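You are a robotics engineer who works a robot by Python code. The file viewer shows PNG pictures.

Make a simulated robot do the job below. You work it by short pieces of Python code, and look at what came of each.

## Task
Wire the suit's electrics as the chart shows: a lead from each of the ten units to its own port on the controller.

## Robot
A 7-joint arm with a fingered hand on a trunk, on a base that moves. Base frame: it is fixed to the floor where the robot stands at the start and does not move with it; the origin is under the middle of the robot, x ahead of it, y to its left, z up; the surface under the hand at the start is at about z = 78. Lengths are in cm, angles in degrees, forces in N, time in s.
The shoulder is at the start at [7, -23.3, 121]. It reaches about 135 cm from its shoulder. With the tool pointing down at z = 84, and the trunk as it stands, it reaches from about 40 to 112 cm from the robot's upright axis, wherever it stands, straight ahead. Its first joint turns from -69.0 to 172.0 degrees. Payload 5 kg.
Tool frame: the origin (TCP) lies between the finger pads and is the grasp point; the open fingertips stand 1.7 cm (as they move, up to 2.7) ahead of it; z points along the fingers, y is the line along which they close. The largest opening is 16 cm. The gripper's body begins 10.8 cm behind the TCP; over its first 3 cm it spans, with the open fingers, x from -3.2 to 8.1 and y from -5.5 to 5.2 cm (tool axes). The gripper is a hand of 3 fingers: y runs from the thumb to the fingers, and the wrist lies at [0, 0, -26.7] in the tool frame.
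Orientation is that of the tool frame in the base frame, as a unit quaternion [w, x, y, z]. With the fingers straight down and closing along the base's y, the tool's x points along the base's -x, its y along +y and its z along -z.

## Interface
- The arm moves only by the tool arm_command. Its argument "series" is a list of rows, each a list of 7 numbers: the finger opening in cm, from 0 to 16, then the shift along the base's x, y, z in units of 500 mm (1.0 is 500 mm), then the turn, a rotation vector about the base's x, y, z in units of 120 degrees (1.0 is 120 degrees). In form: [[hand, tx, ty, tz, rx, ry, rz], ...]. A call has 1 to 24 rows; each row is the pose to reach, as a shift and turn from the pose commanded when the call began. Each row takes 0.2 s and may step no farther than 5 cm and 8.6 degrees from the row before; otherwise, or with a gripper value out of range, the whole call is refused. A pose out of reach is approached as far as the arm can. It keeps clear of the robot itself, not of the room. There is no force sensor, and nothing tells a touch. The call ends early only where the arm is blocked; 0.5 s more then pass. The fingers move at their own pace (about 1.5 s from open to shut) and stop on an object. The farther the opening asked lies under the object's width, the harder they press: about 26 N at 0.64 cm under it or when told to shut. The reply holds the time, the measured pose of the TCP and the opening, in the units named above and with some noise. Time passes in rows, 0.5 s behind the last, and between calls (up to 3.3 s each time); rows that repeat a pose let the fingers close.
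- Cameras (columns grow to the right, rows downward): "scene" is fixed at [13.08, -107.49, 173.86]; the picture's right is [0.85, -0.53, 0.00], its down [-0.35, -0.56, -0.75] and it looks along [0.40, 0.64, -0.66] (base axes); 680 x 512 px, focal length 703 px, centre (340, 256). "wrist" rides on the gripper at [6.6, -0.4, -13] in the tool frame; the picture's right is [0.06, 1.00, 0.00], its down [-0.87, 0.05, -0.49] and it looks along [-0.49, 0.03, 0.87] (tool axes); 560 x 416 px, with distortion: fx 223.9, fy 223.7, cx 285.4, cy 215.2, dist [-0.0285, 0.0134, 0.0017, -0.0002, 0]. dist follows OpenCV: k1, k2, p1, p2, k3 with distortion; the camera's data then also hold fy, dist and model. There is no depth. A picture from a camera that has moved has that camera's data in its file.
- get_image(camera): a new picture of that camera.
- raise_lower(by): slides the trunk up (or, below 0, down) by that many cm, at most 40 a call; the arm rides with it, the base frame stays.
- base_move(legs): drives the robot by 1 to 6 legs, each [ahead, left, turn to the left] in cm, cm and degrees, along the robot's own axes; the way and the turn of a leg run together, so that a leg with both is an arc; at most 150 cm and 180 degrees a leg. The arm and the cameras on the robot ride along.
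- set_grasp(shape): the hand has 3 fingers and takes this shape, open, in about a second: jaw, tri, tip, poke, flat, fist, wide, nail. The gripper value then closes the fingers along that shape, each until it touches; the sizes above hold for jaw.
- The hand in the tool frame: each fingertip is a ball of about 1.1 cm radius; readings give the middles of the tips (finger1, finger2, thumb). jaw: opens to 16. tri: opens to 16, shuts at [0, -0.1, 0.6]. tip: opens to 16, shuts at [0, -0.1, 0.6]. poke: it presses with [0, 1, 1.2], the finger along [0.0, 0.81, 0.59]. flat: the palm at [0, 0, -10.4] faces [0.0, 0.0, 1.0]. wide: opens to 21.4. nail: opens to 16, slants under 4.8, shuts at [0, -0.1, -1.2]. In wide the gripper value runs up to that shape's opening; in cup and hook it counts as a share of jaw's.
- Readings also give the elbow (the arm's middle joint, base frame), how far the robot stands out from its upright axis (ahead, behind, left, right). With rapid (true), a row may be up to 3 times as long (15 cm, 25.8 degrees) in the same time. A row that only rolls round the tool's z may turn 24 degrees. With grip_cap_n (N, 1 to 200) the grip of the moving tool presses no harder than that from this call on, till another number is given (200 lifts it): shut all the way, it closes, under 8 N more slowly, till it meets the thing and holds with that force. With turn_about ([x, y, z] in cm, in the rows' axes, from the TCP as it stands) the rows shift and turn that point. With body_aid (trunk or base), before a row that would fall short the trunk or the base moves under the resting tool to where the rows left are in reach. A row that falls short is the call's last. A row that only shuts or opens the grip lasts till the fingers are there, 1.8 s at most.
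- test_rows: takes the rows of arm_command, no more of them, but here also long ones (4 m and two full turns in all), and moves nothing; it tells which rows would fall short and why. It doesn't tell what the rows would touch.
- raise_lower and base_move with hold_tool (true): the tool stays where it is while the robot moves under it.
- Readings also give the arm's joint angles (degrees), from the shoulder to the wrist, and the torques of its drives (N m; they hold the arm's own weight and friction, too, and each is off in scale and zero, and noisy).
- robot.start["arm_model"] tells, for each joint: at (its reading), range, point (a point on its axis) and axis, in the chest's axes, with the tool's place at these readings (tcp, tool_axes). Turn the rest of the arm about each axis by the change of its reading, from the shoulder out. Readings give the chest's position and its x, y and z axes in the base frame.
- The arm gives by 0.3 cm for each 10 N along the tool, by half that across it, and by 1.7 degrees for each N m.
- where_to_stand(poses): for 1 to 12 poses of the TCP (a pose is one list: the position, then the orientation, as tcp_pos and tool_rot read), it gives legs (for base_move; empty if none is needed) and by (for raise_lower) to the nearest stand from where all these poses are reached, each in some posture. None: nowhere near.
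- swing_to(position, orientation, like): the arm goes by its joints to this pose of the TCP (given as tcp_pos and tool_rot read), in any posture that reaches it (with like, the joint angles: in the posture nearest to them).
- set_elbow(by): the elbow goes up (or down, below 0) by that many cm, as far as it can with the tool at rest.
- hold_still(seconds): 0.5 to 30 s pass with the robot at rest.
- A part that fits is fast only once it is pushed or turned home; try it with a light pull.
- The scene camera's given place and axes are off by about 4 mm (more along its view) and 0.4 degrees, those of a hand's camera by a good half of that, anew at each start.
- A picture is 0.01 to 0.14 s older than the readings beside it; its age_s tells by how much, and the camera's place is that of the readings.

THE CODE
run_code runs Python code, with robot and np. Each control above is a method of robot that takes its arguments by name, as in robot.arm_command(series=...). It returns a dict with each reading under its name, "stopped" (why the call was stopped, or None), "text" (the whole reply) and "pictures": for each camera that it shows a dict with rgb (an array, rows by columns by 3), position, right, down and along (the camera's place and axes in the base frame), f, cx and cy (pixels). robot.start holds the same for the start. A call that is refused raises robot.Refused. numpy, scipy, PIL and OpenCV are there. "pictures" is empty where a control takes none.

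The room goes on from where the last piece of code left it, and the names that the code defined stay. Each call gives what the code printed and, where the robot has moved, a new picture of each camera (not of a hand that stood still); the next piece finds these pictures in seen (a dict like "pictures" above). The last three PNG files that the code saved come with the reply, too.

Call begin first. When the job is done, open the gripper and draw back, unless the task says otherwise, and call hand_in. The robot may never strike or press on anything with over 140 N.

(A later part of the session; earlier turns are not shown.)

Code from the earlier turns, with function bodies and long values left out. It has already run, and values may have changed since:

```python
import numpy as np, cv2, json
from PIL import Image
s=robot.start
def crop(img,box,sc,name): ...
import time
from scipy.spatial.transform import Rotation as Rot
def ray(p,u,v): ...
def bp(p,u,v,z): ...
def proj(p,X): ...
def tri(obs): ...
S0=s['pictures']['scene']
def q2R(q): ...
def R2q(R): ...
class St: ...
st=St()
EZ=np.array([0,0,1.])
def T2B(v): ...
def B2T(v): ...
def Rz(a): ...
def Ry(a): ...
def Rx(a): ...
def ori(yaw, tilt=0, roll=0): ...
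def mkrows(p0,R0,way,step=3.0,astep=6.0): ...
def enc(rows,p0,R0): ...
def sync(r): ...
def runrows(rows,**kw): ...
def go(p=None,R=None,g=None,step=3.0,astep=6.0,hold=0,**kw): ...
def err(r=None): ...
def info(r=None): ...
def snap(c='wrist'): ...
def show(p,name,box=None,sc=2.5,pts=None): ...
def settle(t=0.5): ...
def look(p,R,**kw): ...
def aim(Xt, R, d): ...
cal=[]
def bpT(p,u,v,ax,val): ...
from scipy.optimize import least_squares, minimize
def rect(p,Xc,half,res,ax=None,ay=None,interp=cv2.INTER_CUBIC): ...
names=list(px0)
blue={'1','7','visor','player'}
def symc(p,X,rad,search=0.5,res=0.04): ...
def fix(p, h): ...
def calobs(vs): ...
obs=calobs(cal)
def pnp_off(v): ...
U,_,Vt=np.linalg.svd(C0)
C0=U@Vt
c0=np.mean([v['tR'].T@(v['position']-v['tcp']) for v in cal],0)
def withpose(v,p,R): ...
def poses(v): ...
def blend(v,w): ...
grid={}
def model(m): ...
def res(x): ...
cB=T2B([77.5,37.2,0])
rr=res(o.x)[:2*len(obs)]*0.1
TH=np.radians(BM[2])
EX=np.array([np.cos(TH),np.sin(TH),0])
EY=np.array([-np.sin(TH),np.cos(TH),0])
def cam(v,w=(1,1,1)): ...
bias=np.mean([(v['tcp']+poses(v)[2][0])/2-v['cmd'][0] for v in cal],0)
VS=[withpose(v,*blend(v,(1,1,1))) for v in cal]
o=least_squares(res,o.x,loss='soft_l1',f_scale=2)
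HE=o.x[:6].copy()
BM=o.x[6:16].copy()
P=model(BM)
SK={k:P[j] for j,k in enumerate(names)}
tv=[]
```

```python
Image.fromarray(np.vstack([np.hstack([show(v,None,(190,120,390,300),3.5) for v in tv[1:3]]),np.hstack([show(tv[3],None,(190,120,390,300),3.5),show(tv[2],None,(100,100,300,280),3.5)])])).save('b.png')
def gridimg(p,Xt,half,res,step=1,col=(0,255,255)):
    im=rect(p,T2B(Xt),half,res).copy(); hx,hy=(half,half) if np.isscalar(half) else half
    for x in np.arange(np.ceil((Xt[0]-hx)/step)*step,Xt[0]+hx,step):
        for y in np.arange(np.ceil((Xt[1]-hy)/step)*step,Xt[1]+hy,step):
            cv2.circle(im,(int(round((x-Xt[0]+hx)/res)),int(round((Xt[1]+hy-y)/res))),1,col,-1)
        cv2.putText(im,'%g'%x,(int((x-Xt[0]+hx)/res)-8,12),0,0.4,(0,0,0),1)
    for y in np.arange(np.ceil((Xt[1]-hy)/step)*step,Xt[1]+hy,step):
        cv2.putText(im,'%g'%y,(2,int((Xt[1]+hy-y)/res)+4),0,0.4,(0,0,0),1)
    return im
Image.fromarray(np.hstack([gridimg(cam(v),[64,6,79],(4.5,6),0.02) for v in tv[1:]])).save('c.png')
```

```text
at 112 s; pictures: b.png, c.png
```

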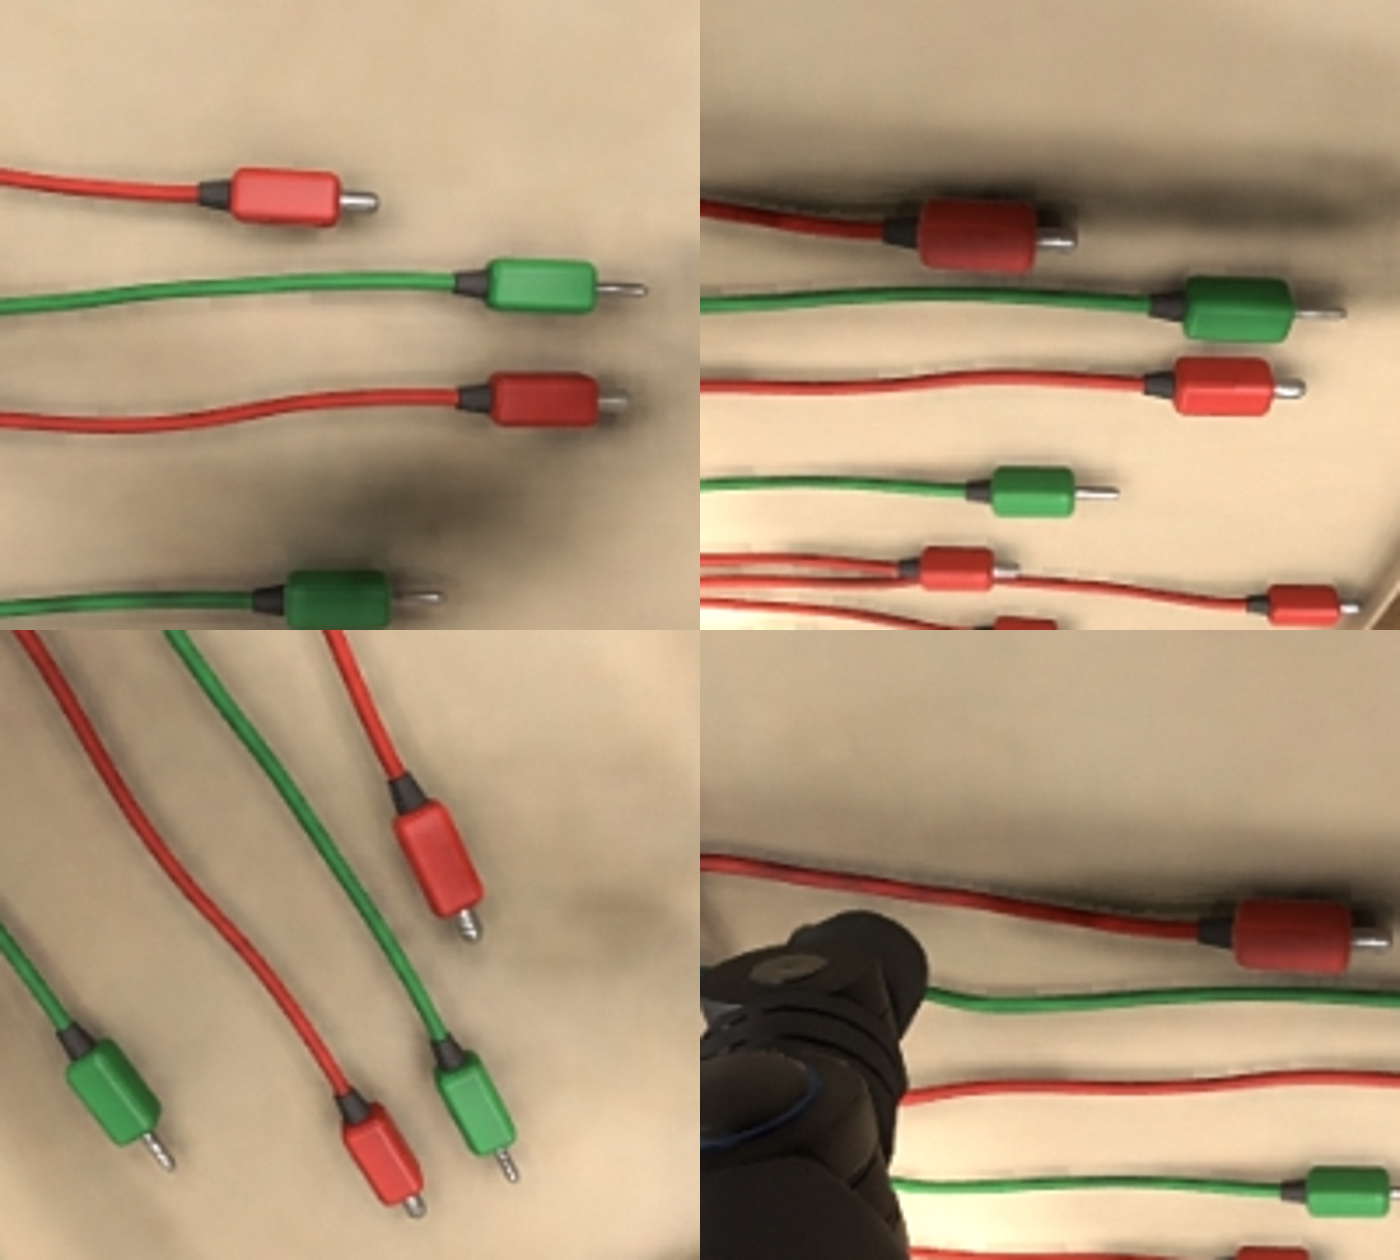

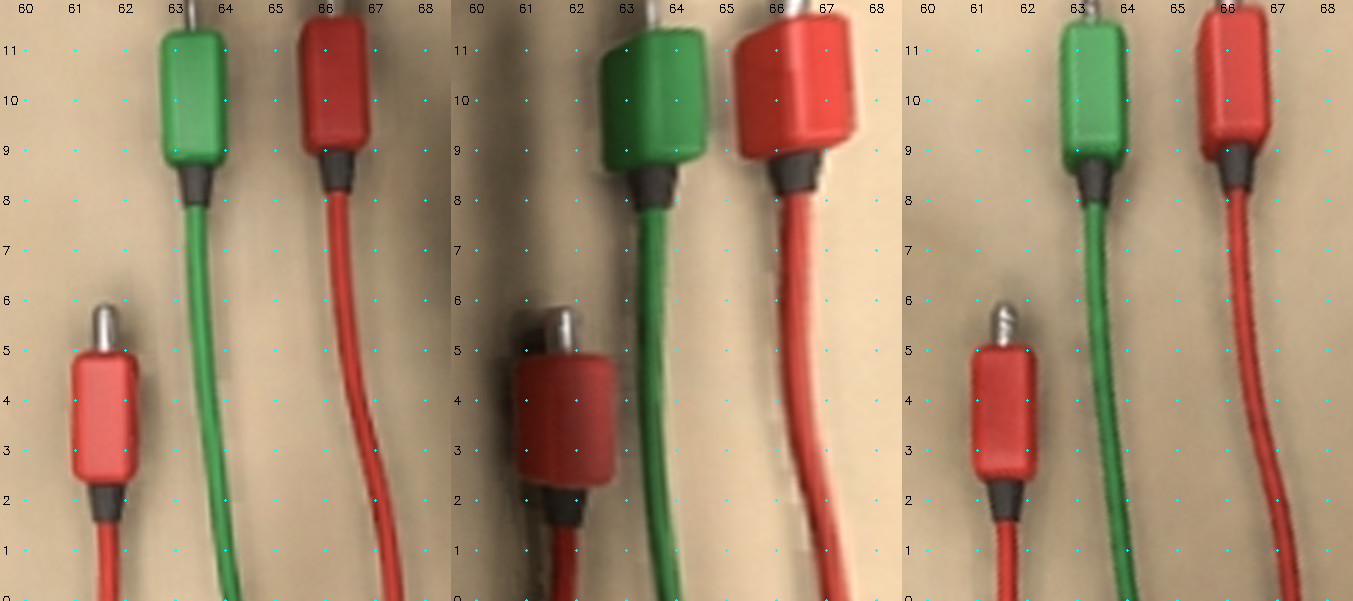

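```python
from scipy.spatial import ConvexHull
DIM={'r':dict(w=1.3,h=1.3,L=2.6,rr=0.2,lp=1.0,rp=0.25,lr=0.8,r0=0.4,r1=0.26),
     'g':dict(w=1.3,h=1.3,L=2.6,rr=0.2,lp=1.4,rp=0.175,lr=0.8,r0=0.4,r1=0.26),
     'b':dict(w=1.8,h=1.1,L=2.8,rr=0.2,lp=1.1,rp=0.22,pw=0.6,lr=0.8,r0=0.4,r1=0.26)}
_s=np.array([[np.cos(a)*np.cos(b),np.cos(a)*np.sin(b),np.sin(a)] for a in np.radians([0,30,60]) for b in np.radians([0,30,60,90])]+[[0,0,1]])
_sg=np.array([[i,j,k] for i in(-1,1) for j in(-1,1) for k in(-1,1)])
_c=np.array([[np.cos(a),np.sin(a),0] for a in np.linspace(0,2*np.pi,20,endpoint=False)])
def parts(c,D=None):
    D=D or DIM[c];hs=np.array([D['w'],D['h'],D['L']])/2;L=hs[2];Z=np.array([0,0,1.])
    body=np.concatenate([(hs-D['rr']+_s*D['rr'])*g for g in _sg])
    rel=np.concatenate([_c*D['r0']-Z*L,_c*D['r1']-Z*(L+D['lr'])])
    if c=='b': pin=_sg*np.array([D['pw'],D['rp'],D['lp']/2])+Z*(L+D['lp']/2)
    else: pin=np.concatenate([_c*D['rp']+Z*L]+[_c*D['rp']*np.cos(a)+Z*(L+D['lp']-D['rp']*(1-np.sin(a))) for a in np.radians([0,30,60,85])])
    return [body,rel,pin]
def colness(im,c):
    im=np.asarray(im,np.float32);R,G,B=im[...,0],im[...,1],im[...,2];m=im.max(-1)+15
    return {'r':(R-np.maximum(G,B))/m,'g':(G-np.maximum(R,B))/m,'b':(B-np.maximum(R,G*0.9))/m}[c]
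CTH={'r':0.33,'g':0.17,'b':0.2}
def hull2(uv): return ConvexHull(uv).vertices
def sdist(poly,pts):
    e=np.roll(poly,-1,0)-poly;n=np.c_[e[:,1],-e[:,0]];n/=np.linalg.norm(n,axis=1)[:,None]+1e-12
    return ((pts[:,None,:]-poly[None])*n[None]).sum(-1).max(1)
def samp(img,uv):
    return cv2.remap(img,uv[...,0].astype(np.float32),uv[...,1].astype(np.float32),cv2.INTER_LINEAR,borderMode=cv2.BORDER_REPLICATE)
def edges(q,c,p,R,D=None,rng=3.0,occ=None,use=(0,1,2)):
    PS=parts(c,D);img=q.setdefault('f32',q['rgb'].astype(np.float32));out=[]
    UV=[proj(q,P@R.T+p) for P in PS];H=[hull2(u) for u in UV];polys=[u[h] for u,h in zip(UV,H)]
    ax=(q['position']-p)@R[:,2];Dd=D or DIM[c];wr='dist' in q
    for k in use:
        h=H[k];po=polys[k];e=np.roll(po,-1,0)-po;ln=np.linalg.norm(e,axis=1);cs=np.r_[0,np.cumsum(ln)]
        ss=np.arange(0.3,cs[-1],1.0 if wr else 0.7);i=np.searchsorted(cs,ss)-1;f=(ss-cs[i])/ln[i]
        uv=po[i]+e[i]*f[:,None];n=np.c_[e[i,1],-e[i,0]]/ln[i,None];ia=h[i];ib=h[(i+1)%len(h)]
        X=PS[k][ia]*(1-f[:,None])+PS[k][ib]*f[:,None]
        ok=np.ones(len(uv),bool)
        if k==0:
            if ax<-Dd['L']/2+1: ok&=sdist(polys[1],uv)>1.0
            if ax>Dd['L']/2-1: ok&=sdist(polys[2],uv)>1.0
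        if k==1:
            ok&=(X[:,2]>-Dd['L']/2-Dd['lr']+0.08)&(X[:,2]<-Dd['L']/2-0.05) if ax>-Dd['L']/2-6 else (X[:,2]>-Dd['L']/2-Dd['lr']+0.08)
            if ax>-Dd['L']/2: ok&=sdist(polys[0],uv)>1.0
        if k==2:
            ok&=X[:,2]>Dd['L']/2+0.05
            if ax<Dd['L']/2: ok&=sdist(polys[0],uv)>1.2
        if occ is not None: ok&=~occ(uv,X@R.T+p)
        ok&=(uv[:,0]>3)&(uv[:,1]>3)&(uv[:,0]<img.shape[1]-4)&(uv[:,1]<img.shape[0]-4)
        if not ok.any(): continue
        uv,n,X,ia,ib,f=uv[ok],n[ok],X[ok],ia[ok],ib[ok],f[ok]
        w=1.75 if wr else 1.25
        t=np.arange(-rng-w,rng+w+.01,0.25);pr=samp(img,uv[:,None]+t[None,:,None]*n[:,None]);m=int(w/0.25)
        ci=pr[:,:-2*m];co=pr[:,2*m:];tt=t[m:-m];dn=np.linalg.norm(ci-co,axis=-1)
        if k==0: good=(colness(ci,c)>CTH[c])&(colness(co,c)<CTH[c]*0.8);sc=(colness(ci,c)-colness(co,c))
        elif k==1: good=(ci.max(-1)<115)&(ci.max(-1)-ci.min(-1)<40)&(co.max(-1)>ci.max(-1)+35);sc=dn/200
        else:
            good=(colness(ci,c)<CTH[c])&(dn>35);sc=dn/200
        g=np.linalg.norm(pr[:,m+2:len(t)-m+2]-pr[:,m-2:len(t)-m-2],axis=-1)
        sc=np.where(good,sc*(g+5)*np.exp(-0.5*(tt/rng)**2),-1)
        for j in range(len(uv)):
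            b=sc[j].argmax()
            if sc[j,b]<=0: continue
            d=ci[j,b]-co[j,b];al=(pr[j,b:b+2*m+1]-co[j,b])@d/(d@d)
            cr=np.where((al[:-1]>=.5)&(al[1:]<.5))[0]
            if not len(cr): continue
            z=cr[np.abs(cr-m+.5).argmin()];te=t[b+z]+0.25*(al[z]-.5)/(al[z]-al[z+1])
            out.append((k,ia[j],ib[j],f[j],*(uv[j]+te*n[j]),*n[j]))
    return np.array(out).reshape(-1,8)
PW=np.array([1,0.6,0.35])
def eres(q,E,PS,p,R):
    if not len(E): return np.zeros(0)
    X=np.zeros((len(E),3))
    for k in range(3):
        m=E[:,0]==k
        if m.any(): X[m]=PS[k][E[m,1].astype(int)]*(1-E[m,3:4])+PS[k][E[m,2].astype(int)]*E[m,3:4]
    return ((np.atleast_2d(proj(q,X@R.T+p))-E[:,4:6])*E[:,6:8]).sum(1)*PW[E[:,0].astype(int)]
def fitplug(qs,c,p,R,prior=None,free=(),rngs=(5,3,2,1.5),occ=None,verbose=False):
    D=dict(DIM[c]);occ=occ or [None]*len(qs)
    for it,rng in enumerate(rngs):
        use=(0,) if rng>2.5 else (0,1,2)
        Es=[edges(q,c,p,R,D,rng if 'dist' in q else min(rng,2),oc,use) for q,oc in zip(qs,occ)]
        fr=free if it>=1 else ()
        def un(x):
            D2=dict(D)
            for k,d in zip(fr,x[6:]): D2[k]=D[k]+d
            return p+x[:3],R@Rot.from_rotvec(x[3:6]).as_matrix(),D2
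        def f(x):
            p2,R2,D2=un(x);PS=parts(c,D2)
            r=np.concatenate([eres(q,E,PS,p2,R2) for q,E in zip(qs,Es)]);s=0.3 if rng<2.5 else 1.0
            r=np.sign(r)*np.sqrt(np.log1p((r/s)**2))*s/0.5
            return np.concatenate([r,x[:3]*0.3,x[3:6]*1.0,x[6:]*3]+([prior(p2,R2)] if prior else []))
        o=least_squares(f,np.zeros(6+len(fr)),x_scale=0.1,max_nfev=30);p,R,D=un(o.x)
    r=np.concatenate([eres(q,E,parts(c,D),p,R) for q,E in zip(qs,Es)])
    return dict(p=p,R=R,D=D,c=c,n=[len(E) for E in Es],mad=np.median(np.abs(r)) if len(r) else 9,Es=Es,sd=np.sqrt(np.diag(np.linalg.inv(o.jac.T@o.jac)))[:6])
def overlay(q,F,half=45,sc=5,E=None,pts=None):
    u=proj(q,F['p']);box=(int(u[0]-half),int(u[1]-half),int(u[0]-half)+2*half,int(u[1]-half)+2*half)
    im=show(q,None,box,sc,pts).copy()
    for P in parts(F['c'],F.get('D')):
        uv=proj(q,P@F['R'].T+F['p']);po=(uv[hull2(uv)]+.5-box[:2])*sc-.5
        cv2.polylines(im,[np.round(po*16).astype(np.int32)],True,(255,255,0),1,cv2.LINE_AA,4)
    if E is not None:
        for e in E: cv2.circle(im,tuple(np.round((e[4:6]+.5-box[:2])*sc-.5).astype(int).tolist()),1,(0,255,255),-1)
    return im
def flatR(yaw):
    a=T2B([np.cos(np.radians(yaw)),np.sin(np.radians(yaw)),0]);return np.c_[np.cross(EZ,a),EZ,a]
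def desc(F):
    a=B2T(F['R'][:,2]);return 'c %s yaw %.1f pitch %.1f roll %.1f n %s mad %.2f'%(B2T(F['p']),np.degrees(np.arctan2(a[1],a[0])),np.degrees(np.arcsin(a[2])),np.degrees(np.arcsin(F['R'][2,0])),F['n'],F['mad'])
qs=[cam(v) for v in tv[1:]];ims=[]
for c,X in (('r',[61.6,3.7,78.8]),('g',[63.35,10.1,78.8]),('r',[66.15,10.3,78.8])):
    F=fitplug(qs,c,T2B(X),flatR(90),free=('w','h','L','rr','lp','lr','r0','r1'),rngs=(5,3,2,1.5,1.5));print(desc(F),{k:round(v,2) for k,v in F['D'].items()})
    ims.append(np.hstack([overlay(q,F,36,5,E) for q,E in zip(qs,F['Es'])]))
Image.fromarray(np.vstack(ims)).save('a.png')
```

```text
c [61.588  3.633 79.193] yaw 90.4 pitch 0.3 roll -4.7 n [114, 118, 111] mad 0.20 {'w': np.float64(1.29), 'h': np.float64(1.36), 'L': np.float64(2.6), 'rr': np.float64(0.34), 'lp': np.float64(0.6), 'rp': 0.25, 'lr': np.float64(0.78), 'r0': np.float64(0.4), 'r1': np.float64(0.27)}
c [63.352  9.9   79.17 ] yaw 91.2 pitch 0.3 roll 3.9 n [121, 125, 120] mad 0.22 {'w': np.float64(1.29), 'h': np.float64(1.31), 'L': np.float64(2.54), 'rr': np.float64(0.29), 'lp': np.float64(1.4), 'rp': 0.17, 'lr': np.float64(0.81), 'r0': np.float64(0.47), 'r1': np.float64(0.25)}
c [66.118 10.178 79.161] yaw 92.6 pitch -0.2 roll -9.3 n [109, 106, 110] mad 0.18 {'w': np.float64(1.37), 'h': np.float64(1.37), 'L': np.float64(2.57), 'rr': np.float64(0.36), 'lp': np.float64(0.99), 'rp': 0.25, 'lr': np.float64(0.82), 'r0': np.float64(0.43), 'r1': np.float64(0.27)}
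at 112 s; pictures: a.png
```

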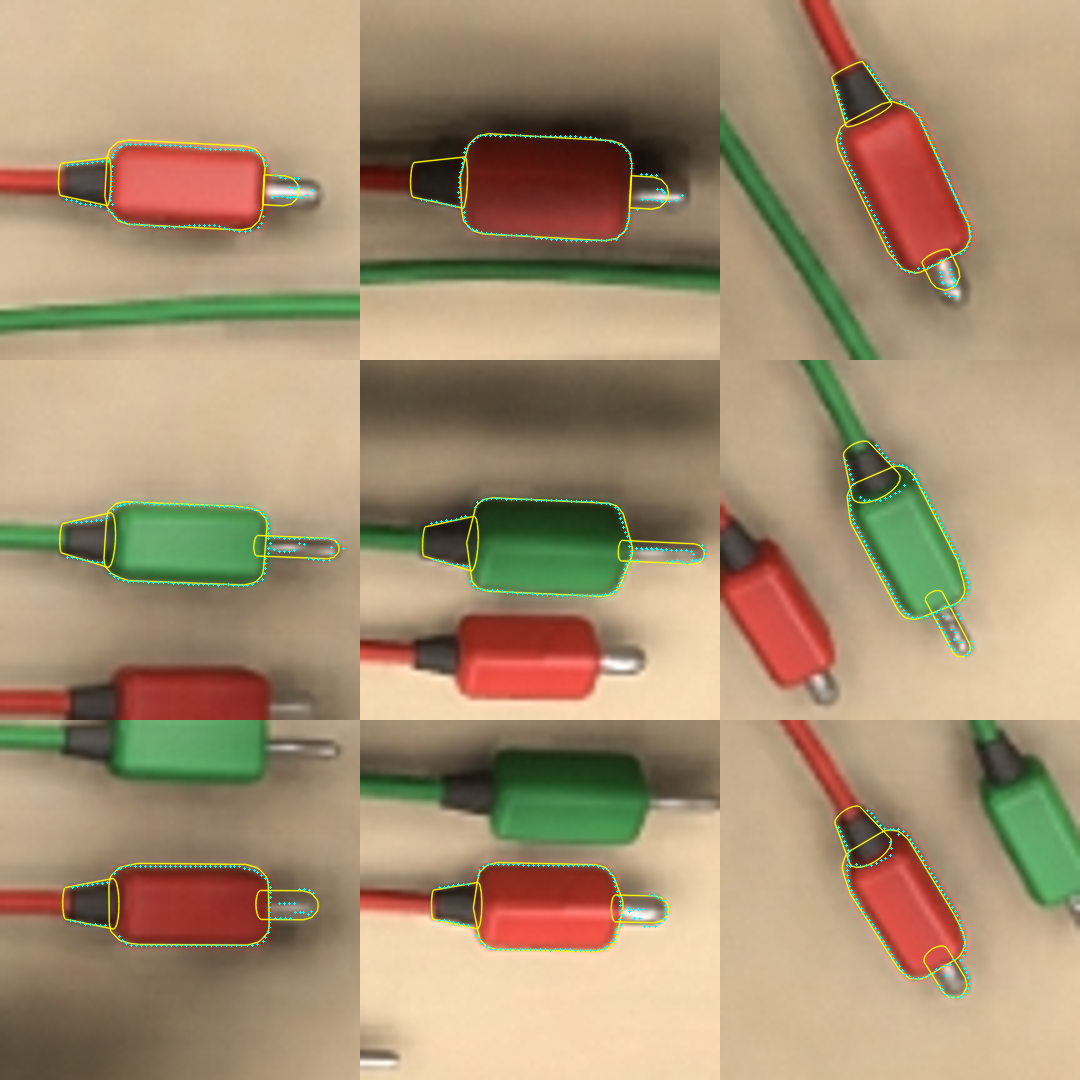

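```python
for c in 'rg': DIM[c].update(rr=0.28,r0=0.43,r1=0.26,L=2.58)
PW=np.array([1,0.6,0.0])
go(st.p+[0,0,6])
bv=[]
for Xt,yaw,tilt,d in [([61,-9,79],0,-25,19),([60,-9,79],70,10,20),([60,-9,79],-70,0,19.5),([76,-9,79],-90,-20,24)]:
    R=ori(yaw,tilt); p=aim(Xt,R,d)
    v=look(p,R); bv.append(v); info()
Image.fromarray(np.hstack([gridimg(cam(v),[60,-9,79.1],(4.5,4.5),0.02) for v in bv[:3]])).save('c.png')
Image.fromarray(gridimg(cam(bv[3]),[76,-9,79.1],(19,10),0.03,2)).save('a.png')
```

```text
t 116.6 T [60.014 -9.216 83.28 ] err [-0.033 -0.039 -0.065] [-0.164 -0.158  0.037] w 15.98 J [112.2, 44.9, -126.5, 117.9, -67.8, 29.0, 83.8] elb [46.53, -60.89, 135.07]
t 120.5 T [ 58.841 -12.76   82.64 ] err [-0.011 -0.01  -0.137] [-0.118  0.006  0.004] w 15.98 J [112.9, 61.0, -122.6, 138.1, -64.6, -5.3, 18.7] elb [35.55, -71.08, 130.4]
t 126.5 T [58.775 -6.219 83.08 ] err [-0.02   0.076  0.115] [0.162 0.006 0.   ] w 15.98 J [110.2, 45.3, -118.2, 133.6, -70.6, 0.8, 170.5] elb [47.01, -60.83, 133.52]
t 129.1 T [75.753 -6.915 88.02 ] err [ 0.052 -0.086 -0.15 ] [ 0.202 -0.096  0.02 ] w 15.98 J [109.2, 57.8, -114.5, 115.1, -59.2, 11.5, 164.1] elb [38.63, -68.92, 130.56]
at 129 s; pictures: scene, wrist, c.png, a.png
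```

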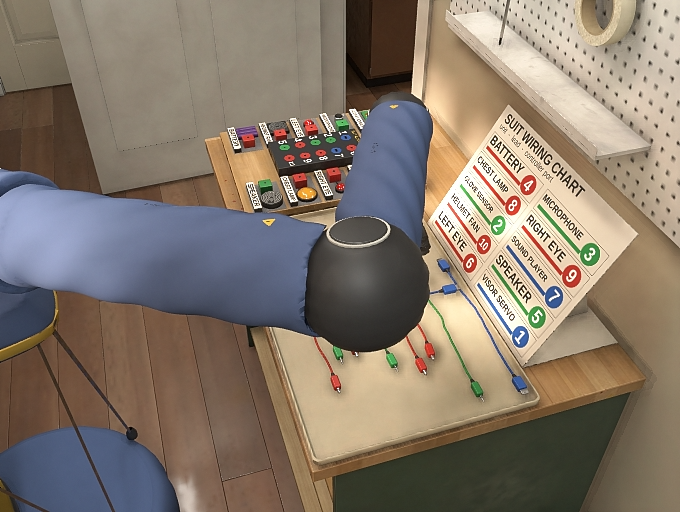

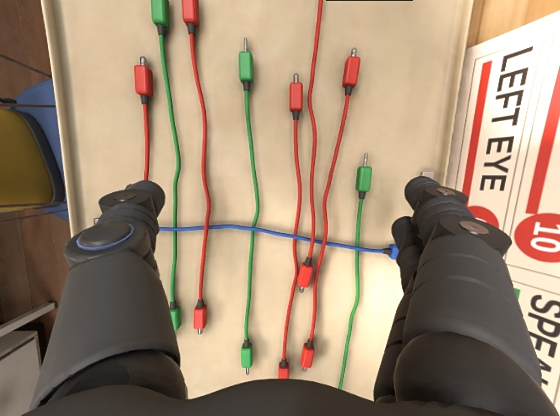

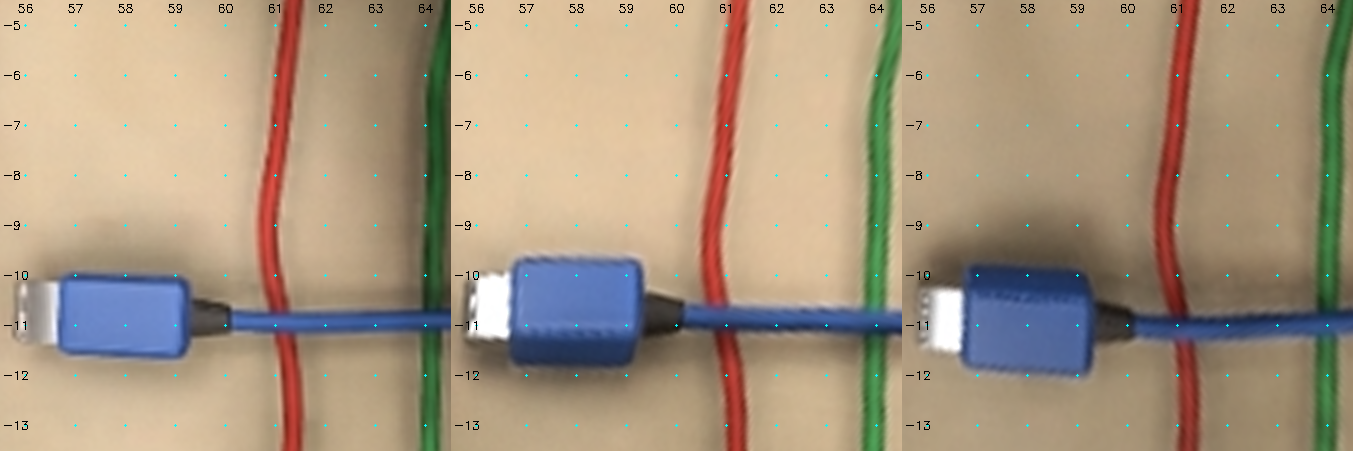

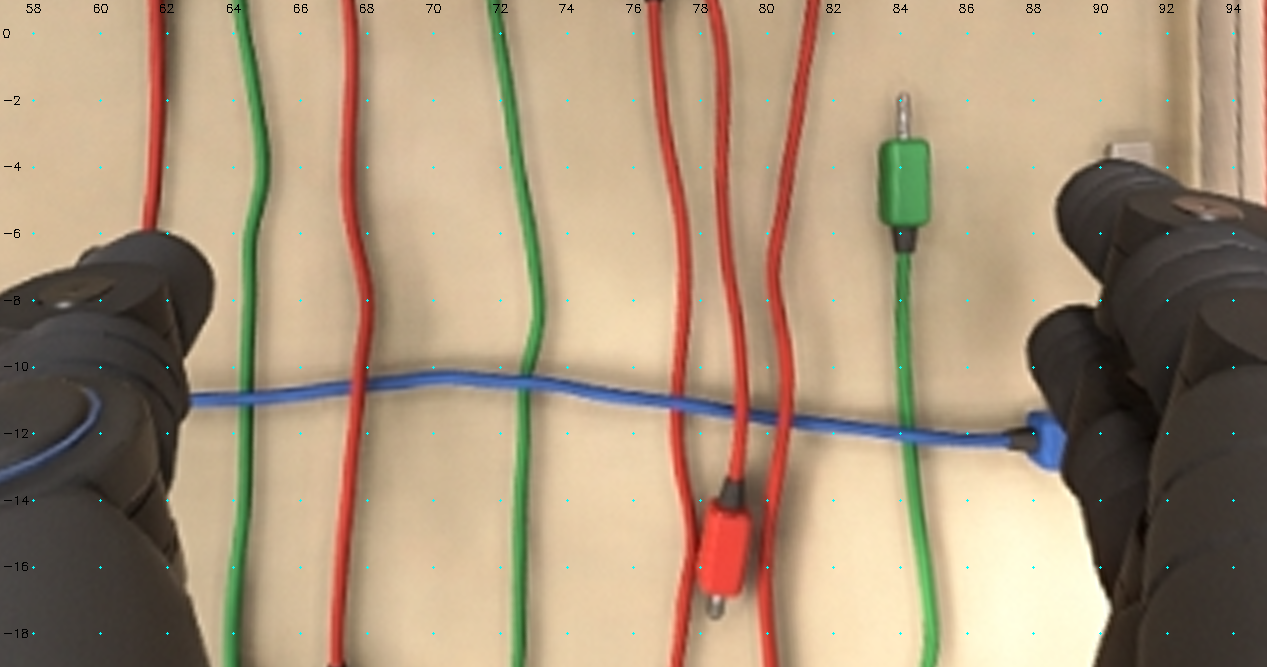

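```python
DIM['b'].update(w=1.6,h=1.3,L=2.6,rr=0.25,lp=0.9,r0=0.43)
qs=[cam(v) for v in bv[:3]]
F=fitplug(qs,'b',T2B([58,-10.8,79.15]),flatR(180),free=('w','h','L','rr'),rngs=(4,3,2,1.5,1.5));print(desc(F),{k:round(float(v),2) for k,v in F['D'].items()})
Image.fromarray(np.hstack([overlay(q,F,36,6,E) for q,E in zip(qs,F['Es'])])).save('a.png')
def pinch(c):
    d=DIM[c]['w']+2.18;dy=np.sqrt(d*d-2.25)
    n=np.array([-1.5,dy,0])/d;u=np.array([dy,1.5,0])/d
    return np.array([-0.75,-0.08,0.55]),n,u,dy-2.18
ZT=np.array([0,0,1.])
def pickR(c,Rp,phi):
    # Rp: plug axes (width, up, pin). returns tool rotation
    C,n,u,g=pinch(c);ph=np.radians(phi)
    a=np.cos(ph)*u+np.sin(ph)*ZT;up=np.sin(ph)*u-np.cos(ph)*ZT
    return Rp@np.c_[np.cross(up,a),up,a].T
def test(p,R,quiet=False):
    t=robot.test_rows(series=enc([(p,R,st.g)],st.p,st.R))
    ok=t['text'].startswith('every row')
    if not quiet and not ok: print(t['text'])
    return ok
go(T2B([70,-10,100]),ori(0,0))
for yaw in (0,45,90,135,180,-135,-90,-45):
    R=pickR('r',flatR(yaw),40)
    print(yaw,[test(T2B(X)-R@pinch('r')[0],R,True) for X in ([72,-35,80],[82,6,80],[62,5,80],[62,38,81],[93,38,81])])
info()
```

```text
c [ 57.976 -10.813  79.175] yaw 177.8 pitch -1.4 roll 6.6 n [129, 133, 123] mad 0.06 {'w': 1.62, 'h': 1.18, 'L': 2.52, 'rr': 0.24, 'lp': 0.9, 'rp': 0.22, 'pw': 0.6, 'lr': 0.8, 'r0': 0.43, 'r1': 0.26}
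0 [False, False, False, False, False]
45 [True, True, False, False, True]
90 [True, True, True, True, True]
135 [True, True, True, True, True]
180 [False, True, True, True, False]
-135 [False, False, True, False, False]
-90 [False, True, True, False, False]
-45 [True, True, True, False, False]
t 132.7 T [69.884 -9.959 99.92 ] err [-0.101  0.071 -0.08 ] [-0.031 -0.227  0.027] w 15.98 J [129.9, 46.8, -123.7, 121.3, -74.0, 20.4, 85.0] elb [39.45, -62.27, 145.89]
at 133 s; pictures: scene, wrist, a.png
```

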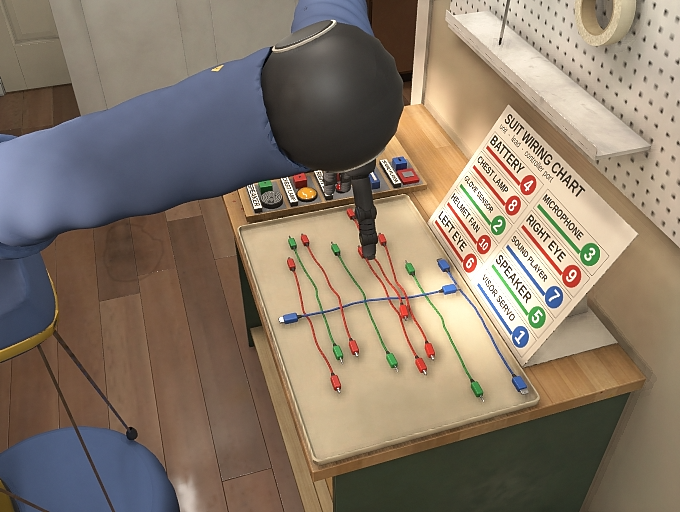

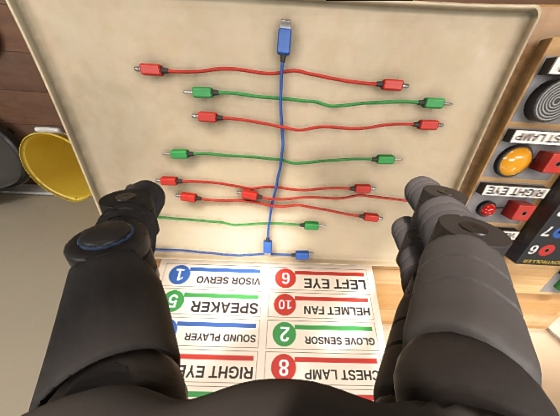

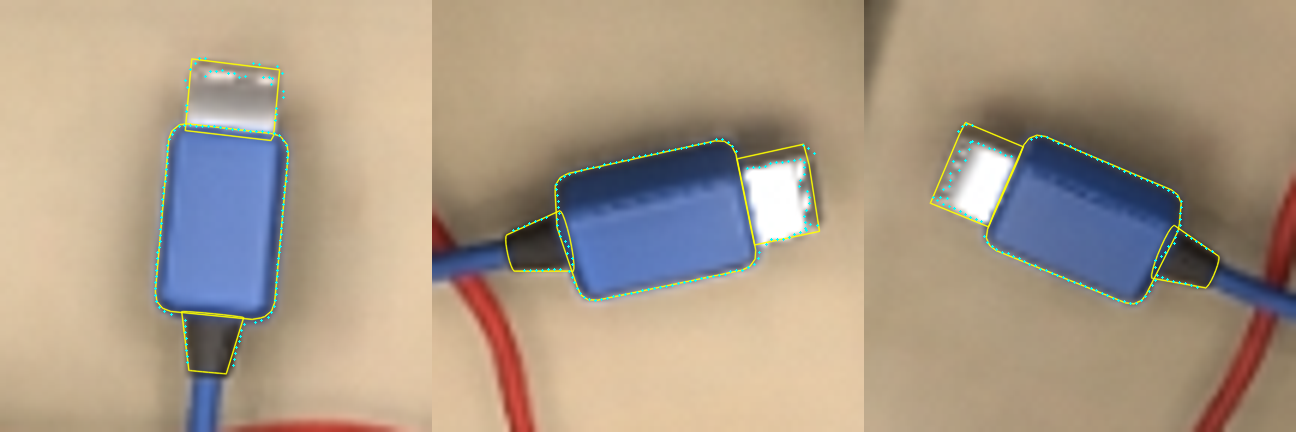

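```python
DIM['b'].update(w=1.62,h=1.2,L=2.55,rr=0.24)
AM=s['arm_model'];Aat=np.array(AM['at']);Apt=np.array(AM['point']);Aax=np.array(AM['axis']);Aax/=np.linalg.norm(Aax,axis=1)[:,None];Arg=np.array(AM['range'])
def rod(a,t):
    K=np.array([[0,-a[2],a[1]],[a[2],0,-a[0]],[-a[1],a[0],0]]);return np.eye(3)+np.sin(t)*K+(1-np.cos(t))*K@K
def fk(q,ch):
    R=ch[1].copy();t=ch[0].copy();P=[];A=[]
    for i in range(7):
        P.append(R@Apt[i]+t);A.append(R@Aax[i]);Ri=rod(Aax[i],np.radians(q[i]-Aat[i]))
        t=t+R@(Apt[i]-Ri@Apt[i]);R=R@Ri
    return R@np.array(AM['tcp'])+t,R@np.array(AM['tool_axes']).T,np.array(P),np.array(A)
def chest(r=None):
    r=r or st.last;return np.array(r['chest position']),np.array(r['chest axes']).T
p,R,P,A=fk(st.last['joint angles'],chest());print(p,st.last['tcp_pos'],P[3],st.last['elbow'],np.degrees(Rot.from_matrix(R@st.R.T).as_rotvec()))
def ik(p,R,q0,ch,iters=40,marg=4):
    q=np.array(q0,float);lo=Arg[:,0]+marg;hi=Arg[:,1]-marg;mid=Arg.mean(1);hr=(Arg[:,1]-Arg[:,0])/2
    for it in range(iters):
        p1,R1,P,A=fk(q,ch);e=np.r_[(p-p1)/30,Rot.from_matrix(R@R1.T).as_rotvec()]
        J=np.vstack([np.cross(A,p1-P).T/30,A.T])
        x=(q-mid)/hr;w=1/(1+20*x**10);Jp=(w[:,None]*J.T)@np.linalg.inv((J*w)@J.T+1e-3*np.eye(6))
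        dq=Jp@e+(np.eye(7)-Jp@J)@(-0.15*x**7*(it<iters-6))
        dq*=min(1,0.35/(np.abs(dq).max()+1e-9));q=np.clip(q+np.degrees(dq),lo,hi)
    p1,R1,P,A=fk(q,ch);e=np.linalg.norm(p-p1)+np.degrees(Rot.from_matrix(R@R1.T).magnitude())*0.3
    return q,e,np.min(np.minimum(q-Arg[:,0],Arg[:,1]-q)),P
q0=st.last['joint angles']
for dz in (0,15,30):
    ch=chest();ch=(ch[0]+[0,0,dz],ch[1]);print('dz',dz)
    for yaw in (0,45,90,135,180,-135,-90,-45):
        R=pickR('r',flatR(yaw),40);row=[]
        for X in ([72,-25,80],[82,6,80],[62,5,80],[62,38,81],[93,38,81]):
            best=None
            for sd in ([100,30,-110,90,-50,20,0],[70,30,-60,70,-30,0,120],[70,30,-60,70,-30,0,-120]):
                q,e,m,P=ik(T2B(X)-R@pinch('r')[0],R,sd,ch,30)
                if e<0.3 and (best is None or m>best[0]): best=(m,q)
            row.append('%3d(j7 %4d)'%(best[0],best[1][6]) if best else '     --     ')
        print('%5d'%yaw,*row)
```

```text
[ 64.246 -28.003 100.341] [64.66, -28.32, 99.92] [ 39.402 -62.216 145.418] [39.45, -62.27, 145.89] [-0.202 -0.445  0.021]
dz 0
    0   7(j7 -138)  13(j7 -103)   6(j7  -57)   6(j7  -69)  22(j7  126)
   45  15(j7  152)   8(j7  163)   4(j7 -166)  28(j7 -134)  18(j7  128)
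   90  32(j7  111)  32(j7  127)  16(j7  136)  17(j7  147)  26(j7  123)
  135  12(j7   63)  21(j7   81)  25(j7   99)  26(j7  110)  13(j7   97)
  180      --           --       14(j7   54)  17(j7   60)      --     
 -135      --           --        7(j7   14)      --           --     
  -90      --           --        6(j7   -9)      --           --     
  -45      --        6(j7  -55)   7(j7  -27)      --        4(j7  138)
dz 15
    0  17(j7  130)  28(j7  127)  15(j7  141)   9(j7  136)  23(j7  124)
   45  24(j7  139)  25(j7  136)  14(j7  142)  30(j7  124)  31(j7  124)
   90  39(j7  105)  40(j7  118)  25(j7  121)  32(j7  133)  33(j7  114)
  135  17(j7   58)  22(j7   73)  28(j7   89)  28(j7  100)      --     
  180   6(j7   16)      --       15(j7   48)  15(j7   52)      --     
 -135   4(j7   -9)      --        7(j7   13)      --           --     
  -90      --           --        5(j7   -9)      --           --     
  -45   8(j7  144)   5(j7  -56)   4(j7  -27)      --        7(j7  139)
dz 30
    0  30(j7  130)  42(j7  122)  29(j7  126)  23(j7  125)  20(j7  123)
   45  36(j7  128)  45(j7  126)  27(j7  124)  38(j7  119)  32(j7  120)
   90  51(j7   99)  47(j7  108)  37(j7  108)  45(j7  120)  30(j7  103)
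  135  22(j7   51)  23(j7   63)  31(j7   78)  30(j7   88)      --     
  180   8(j7   11)      --       15(j7   40)   6(j7   43)      --     
 -135   4(j7  -13)      --        6(j7    6)      --           --     
  -90   4(j7  -31)      --        4(j7  -14)      --           --     
  -45  19(j7  132)  11(j7  137)   4(j7  -31)      --           --
at 133 s; pictures: none, as the robot has not moved
```

```python
for n,(u,v) in dict(doorL=(105,193),doorR=(225,178),far=(20,92),cab=(360,85),frame=(414,104)).items(): print(n,B2T(bp(S0,u,v,0)))
ch0=chest(s)
def chestat(xT,yT,hd,dz):
    Rb=Rz(np.degrees(TH)+hd);return T2B([xT,yT,0])+Rb@np.array([0.5,-0.2,120.85+dz]),Rb
SEEDS=([100,30,-110,90,-50,20,0],[70,30,-40,70,-30,0,120],[70,30,-40,70,-30,0,-120])
def bestik(p,R,ch,seeds=SEEDS):
    best=None
    for sd in seeds:
        q,e,m,P=ik(p,R,sd,ch,25)
        if e<0.3 and (best is None or m>best[0]): best=(m,q,P)
    return best
for stand in [(18,35,0,30),(18,50,0,30),(18,35,0,15)]:
    ch=chestat(*stand);print(stand)
    for yaw in (0,45,90,135,180,-135,-90,-45):
        R=pickR('r',flatR(yaw),40);row=[]
        for X in ([72,-15,80],[82,6,80],[62,5,80],[62,38,81],[93,38,81]):
            best=bestik(T2B(X)-R@pinch('r')[0],R,ch)
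            row.append('%3d(j7 %4d)'%(best[0],best[1][6]) if best else '     --     ')
        print('%5d'%yaw,*row)
```

```text
doorL [ 15.927 155.999   0.   ]
doorR [ 65.724 152.377   0.   ]
far [-21.497 258.063   0.   ]
cab [146.933 215.282   0.   ]
frame [166.537 188.722   0.   ]
(18, 35, 0, 30)
    0  28(j7  135)  28(j7  125)  15(j7  102)  15(j7 -145)  41(j7  120)
   45  39(j7  114)  36(j7  116)  21(j7  108)  18(j7  111)  45(j7  120)
   90  46(j7   79)  47(j7   93)  32(j7   84)  26(j7  101)  42(j7  106)
  135  16(j7   33)  20(j7   49)  25(j7   56)  30(j7   83)  22(j7   63)
  180   7(j7    2)   8(j7   12)  12(j7   28)  16(j7   52)      --     
 -135   4(j7  -17)   4(j7  -12)   6(j7    8)   9(j7   22)      --     
  -90   4(j7  -36)   4(j7  -29)      --           --           --     
  -45  27(j7 -122)  20(j7  134)  12(j7 -139)      --       10(j7  139)
(18, 50, 0, 30)
    0  28(j7  143)  32(j7  132)  20(j7  127)  17(j7 -118)  38(j7  121)
   45  53(j7  112)  43(j7  114)  29(j7  115)  16(j7  104)  43(j7  119)
   90  39(j7   65)  43(j7   83)  41(j7   76)  25(j7   94)  42(j7  100)
  135  10(j7   13)  15(j7   34)  20(j7   41)  29(j7   73)  20(j7   55)
  180   5(j7  -15)   5(j7   -1)   9(j7   13)  15(j7   43)      --     
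 -135   5(j7  -32)   4(j7  -22)   5(j7   -4)   8(j7   19)      --     
  -90  15(j7  131)   4(j7  -40)      --        4(j7    1)   4(j7  -38)
  -45  33(j7  129)  34(j7  126)  19(j7 -116)      --       14(j7  134)
(18, 35, 0, 15)
    0  14(j7  155)  16(j7  136)      --        6(j7  164)  27(j7  130)
   45  26(j7  123)  23(j7  130)   6(j7  121)   4(j7  139)  28(j7  143)
   90  36(j7   83)  38(j7  101)  18(j7   96)  12(j7  122)  36(j7  117)
  135  11(j7   38)  17(j7   58)  20(j7   65)  26(j7   96)  22(j7   74)
  180   4(j7    6)   7(j7   18)  10(j7   35)  18(j7   62)   5(j7   19)
 -135      --        4(j7   -7)   6(j7   14)  11(j7   29)      --     
  -90      --        4(j7  -25)      --           --           --     
  -45  12(j7  137)   8(j7  146)      --           --        6(j7  -54)
at 133 s; pictures: none, as the robot has not moved
```

```python
t0=time.time()
for stand in [(10,60,-20,30),(10,60,-45,30),(18,75,-30,30),(18,75,-55,30),(18,60,-45,30),(18,45,-45,30)]:
    ch=chestat(*stand);print(stand)
    for yaw in (0,90,180,-90,-45):
        R=pickR('r',flatR(yaw),38);row=[]
        for X in ([72,-12,80],[86,6,80],[62,5,80],[62,38,81],[93,38,81]):
            best=bestik(T2B(X)-R@pinch('r')[0],R,ch,SEEDS+([120,20,-130,60,-50,-20,-30],))
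            row.append('%3d(j7 %4d)'%(best[0],best[1][6]) if best else '     --     ')
        print('%5d'%yaw,*row)
print(time.time()-t0)
```

```text
(10, 60, -20, 30)
    0  46(j7  125)  47(j7  124)  35(j7  128)  24(j7  114)  38(j7  121)
   90  22(j7   48)  23(j7   60)  31(j7   70)  41(j7   96)  29(j7   83)
  180      --           --        5(j7   -6)  10(j7   24)      --     
  -90  24(j7  124)  19(j7  125)   8(j7  145)   4(j7  -21)  11(j7  133)
  -45  45(j7  126)  43(j7  123)  33(j7  126)  12(j7  146)  29(j7  123)
(10, 60, -45, 30)
    0  46(j7  125)  36(j7  125)  45(j7  121)  33(j7  127)  18(j7  126)
   90      --           --       22(j7   61)  30(j7   89)      --     
  180      --           --           --           --           --     
  -90  28(j7  123)  10(j7  134)  13(j7  135)      --           --     
  -45  39(j7  122)  25(j7  120)  43(j7  121)  19(j7  134)   7(j7  131)
(18, 75, -30, 30)
    0  43(j7  116)  44(j7  120)  45(j7  124)  23(j7  118)  43(j7  122)
   90      --           --       21(j7   51)  34(j7   83)  25(j7   73)
  180      --           --        4(j7  -22)   8(j7   14)      --     
  -90  35(j7  124)  28(j7  123)  21(j7  128)   4(j7  -26)  10(j7  135)
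  -45  45(j7  126)  46(j7  123)  38(j7  126)  25(j7  136)  35(j7  123)
(18, 75, -55, 30)
    0  44(j7  115)  34(j7  120)  45(j7  126)  32(j7  116)  23(j7  125)
   90      --           --       11(j7   43)  25(j7   76)      --     
  180      --           --        4(j7  155)      --           --     
  -90  25(j7 -131)  11(j7  132)  26(j7  124)      --           --     
  -45  37(j7  121)  25(j7  120)  45(j7  122)  31(j7  125)  13(j7  123)
(18, 60, -45, 30)
    0  44(j7  127)  43(j7  128)  39(j7  121)  25(j7  122)  25(j7  127)
   90      --        8(j7   75)  23(j7   63)  32(j7   90)   9(j7   78)
  180      --           --        4(j7  -12)   4(j7   18)      --     
  -90  27(j7  123)  19(j7  125)  11(j7  140)      --           --     
  -45  45(j7  123)  32(j7  120)  36(j7  122)  16(j7  144)  14(j7  125)
(18, 45, -45, 30)
    0  44(j7  120)  39(j7  129)  30(j7  117)  28(j7   86)  17(j7  126)
   90  20(j7   58)  20(j7   68)  28(j7   76)  33(j7   99)   4(j7   84)
  180      --           --        5(j7    3)      --           --     
  -90  15(j7  131)  13(j7  133)   4(j7  -39)      --           --     
  -45  44(j7  121)  29(j7  121)  32(j7  125)   7(j7  154)   5(j7  134)
7.409148454666138
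at 133 s; pictures: none, as the robot has not moved
```

```python
r=robot.raise_lower(by=30);print(r['stopped'],r['tcp_pos'],r['trunk travel left (down, up)'])
b=T2B([12,58,0])
r=robot.base_move(legs=[[float(b[0]),float(b[1]),0],[0,0,-35.5]]);print(r['text']);sync(r)
```

```text
None [64.64, -28.49, 129.85] [-90.0, 4.0]
time: 142.1
tcp_pos: [64.04, -7.63, 129.88]
tool_rot: [0.001, 0.424, 0.906, 0.001]
grip_width: 15.98
shape: jaw
fingertips: [[1.52, 8.99, 0.56], [-1.42, 9.04, 0.7], [-0.05, -9.22, 0.54]]
joint angles: [129.9, 46.7, -123.6, 121.4, -74.0, 20.5, 85.3]
joint torques: [34.73, -10.04, 15.01, -5.91, 0.23, 0.45, 0.02]
elbow: [23.96, -21.17, 175.52]
trunk travel left (down, up): [-89.9, 4.1]
robot x, y, heading: [26.88, 52.54, -34.5]
stands out: [70.7, 28.0, 28.0, 72.3]
chest position: [26.87, 51.74, 150.92]
chest axes: [[0.8236, -0.5672, -0.0043], [0.5672, 0.8236, 0.004], [0.0013, -0.0058, 1.0]]
at 142 s; pictures: scene, wrist
```

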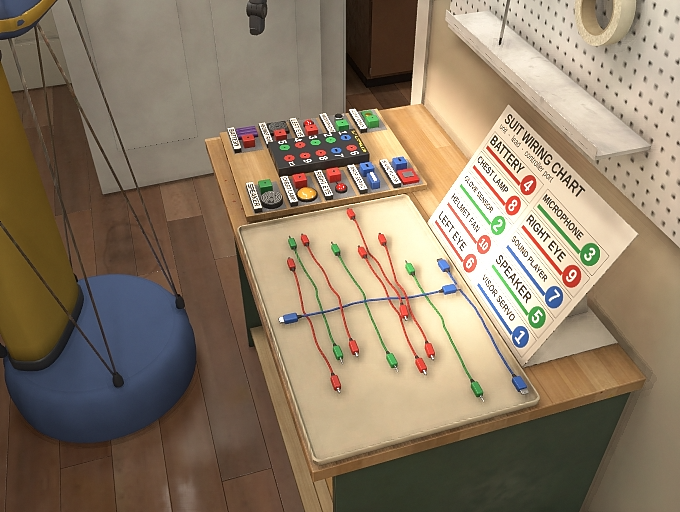

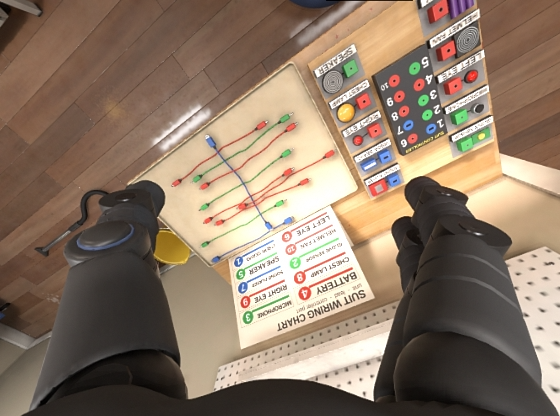

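```python
used=set()
def pnp(v,verbose=False,search=0.3,q=None):
    q=q or cam(v);ob=[]
    for k in names:
        if k in used: continue
        u=proj(q,SK[k])
        if not(12<u[0]<548 and 12<u[1]<375) or (SK[k]-q['position'])@q['along']<3: continue
        rad=1.25 if k.isdigit() else (0.9 if k in blue else 0.65)
        X,c,sd=symc(q,SK[k],rad,search)
        if c<0.1 and sd>8: ob.append((k,proj(q,X)))
    if not ob: return q,[],None
    def f(d):
        q2=fix(q,d)
        return np.concatenate([(proj(q2,SK[k])-u)/0.12 for k,u in ob]+[d/np.array([.15,.15,.15,.1,.1,.1])])
    o=least_squares(f,np.zeros(6),loss='soft_l1',f_scale=1.5);q2=fix(q,o.x)
    if verbose: print('pnp',len(ob),'rot',o.x[:3],'shift',B2T(q2['position']-q['position']),'res',np.abs(f(o.x)[:-6]).mean()*0.12)
    return q2,[k for k,u in ob],o.x
def rebias(vs):
    dp=np.mean([(v['tcp']+poses(v)[2][0])/2-v['cmd'][0] for v in vs],0)
    dr=np.mean([(Rot.from_matrix(v['cmd'][1].T@poses(v)[i][1]).as_rotvec()) for v in vs for i in (1,2)],0)
    print('bias',dp,np.degrees(dr));dR=Rot.from_rotvec(dr).as_matrix()
    st.p=st.p+dp;st.R=st.R@dR
    for v in vs: v['cmd']=(v['cmd'][0]+dp,v['cmd'][1]@dR)
vs=[]
for Xt,yaw,tilt,d in [([77,38,82],0,-10,30),([77,38,82],0,-15,24),([77,38,82],-50,-10,25),([77,38,82],-90,0,25),([72,38,82],30,0,25),([82,36,82],-20,0,25)]:
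    R=ori(yaw,tilt); p=aim(Xt,R,d)
    v=look(p,R); vs.append(v); info()
rebias(vs)
for v in vs: pnp(v,True,0.5)
```

```text
t 146.3 T [71.149 37.63  96.39 ] err [-0.109  0.165  0.082] [-0.113 -0.14  -0.029] w 15.98 J [98.1, 12.3, -125.7, 104.0, -58.7, 9.0, 70.1] elb [59.99, -9.39, 156.57]
t 148.2 T [74.055 38.002 91.08 ] err [0.086 0.311 0.133] [-0.221 -0.132 -0.074] w 15.98 J [92.7, 7.6, -127.8, 91.9, -59.3, 14.5, 64.1] elb [63.07, -5.93, 152.14]
t 151.3 T [74.073 41.111 91.66 ] err [0.007 0.245 0.062] [-0.322  0.165  0.069] w 15.98 J [87.5, 15.7, -117.4, 98.5, -59.0, 2.4, 112.9] elb [57.49, -11.5, 147.55]
t 153.9 T [76.526 43.786 90.87 ] err [-0.083  0.164  0.12 ] [-0.117  0.343  0.176] w 15.98 J [84.1, 10.9, -113.5, 96.6, -66.5, -8.6, 156.2] elb [60.69, -7.59, 144.8]
t 159.2 T [67.231 34.921 90.82 ] err [-0.036  0.061  0.07 ] [ 0.256 -0.199 -0.094] w 15.98 J [93.5, 19.0, -125.8, 113.0, -56.3, -10.1, 41.2] elb [55.42, -14.27, 150.97]
t 162.8 T [76.322 37.616 90.75 ] err [-0.237  0.078  0.   ] [0.253 0.039 0.267] w 15.98 J [88.6, 15.5, -117.6, 99.7, -62.5, -6.0, 84.0] elb [57.85, -11.47, 147.31]
bias [-0.081  0.154  0.101] [ 0.048 -0.123 -0.   ]
pnp 19 rot [0.015 0.037 0.041] shift [-0.003  0.01  -0.002] res 0.03544024269253343
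pnp 19 rot [ 0.02  -0.016 -0.043] shift [ 0.012  0.083 -0.067] res 0.04253968784037679
pnp 15 rot [-0.019 -0.067  0.018] shift [-0.014  0.017  0.006] res 0.03257691591401794
pnp 18 rot [-0.013 -0.107 -0.072] shift [-0.051  0.025 -0.043] res 0.04271948854307951
pnp 12 rot [-0.024  0.06   0.057] shift [-0.076  0.024 -0.019] res 0.04405021964590835
pnp 16 rot [ 0.074  0.027 -0.051] shift [-0.002 -0.039 -0.064] res 0.04502467547845467
at 163 s; pictures: scene, wrist
```

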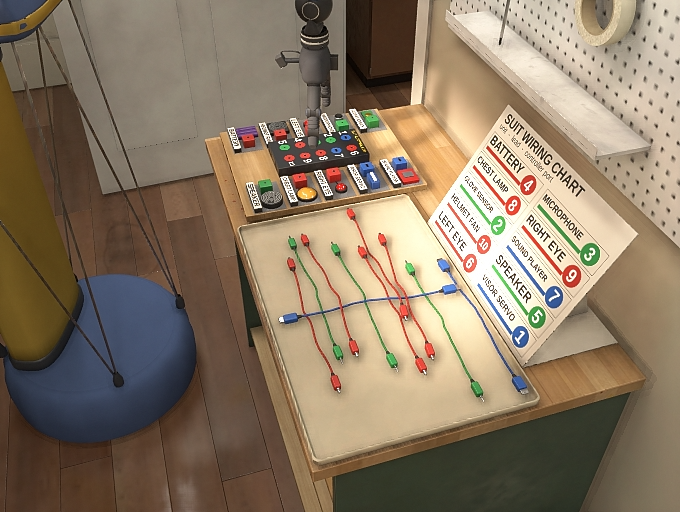

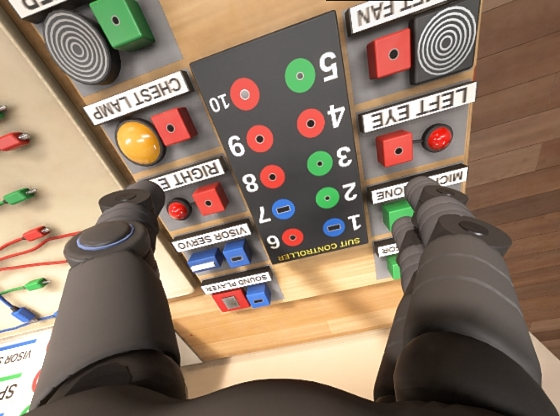

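```python
def testpath(way):
    rows=[(p,R,st.g) for p,R in way]
    t=robot.test_rows(series=enc(rows,st.p,st.R));ok=t['text'].startswith('every row')
    if not ok: print(t['text'])
    return ok
Cp,nn,uu,gw=pinch('r')
R=pickR('r',flatR(0),40)
pT=T2B([72,-31,78.5+1.1+3])-R@Cp
go(st.p+[0,0,8])
print(testpath([(T2B([72,5,98]),ori(90)),(T2B([72,-15,95]),pickR('r',flatR(45),40)),(pT+[0,0,8],R),(pT,R)]))
```

```text
True
at 164 s; pictures: scene, wrist
```

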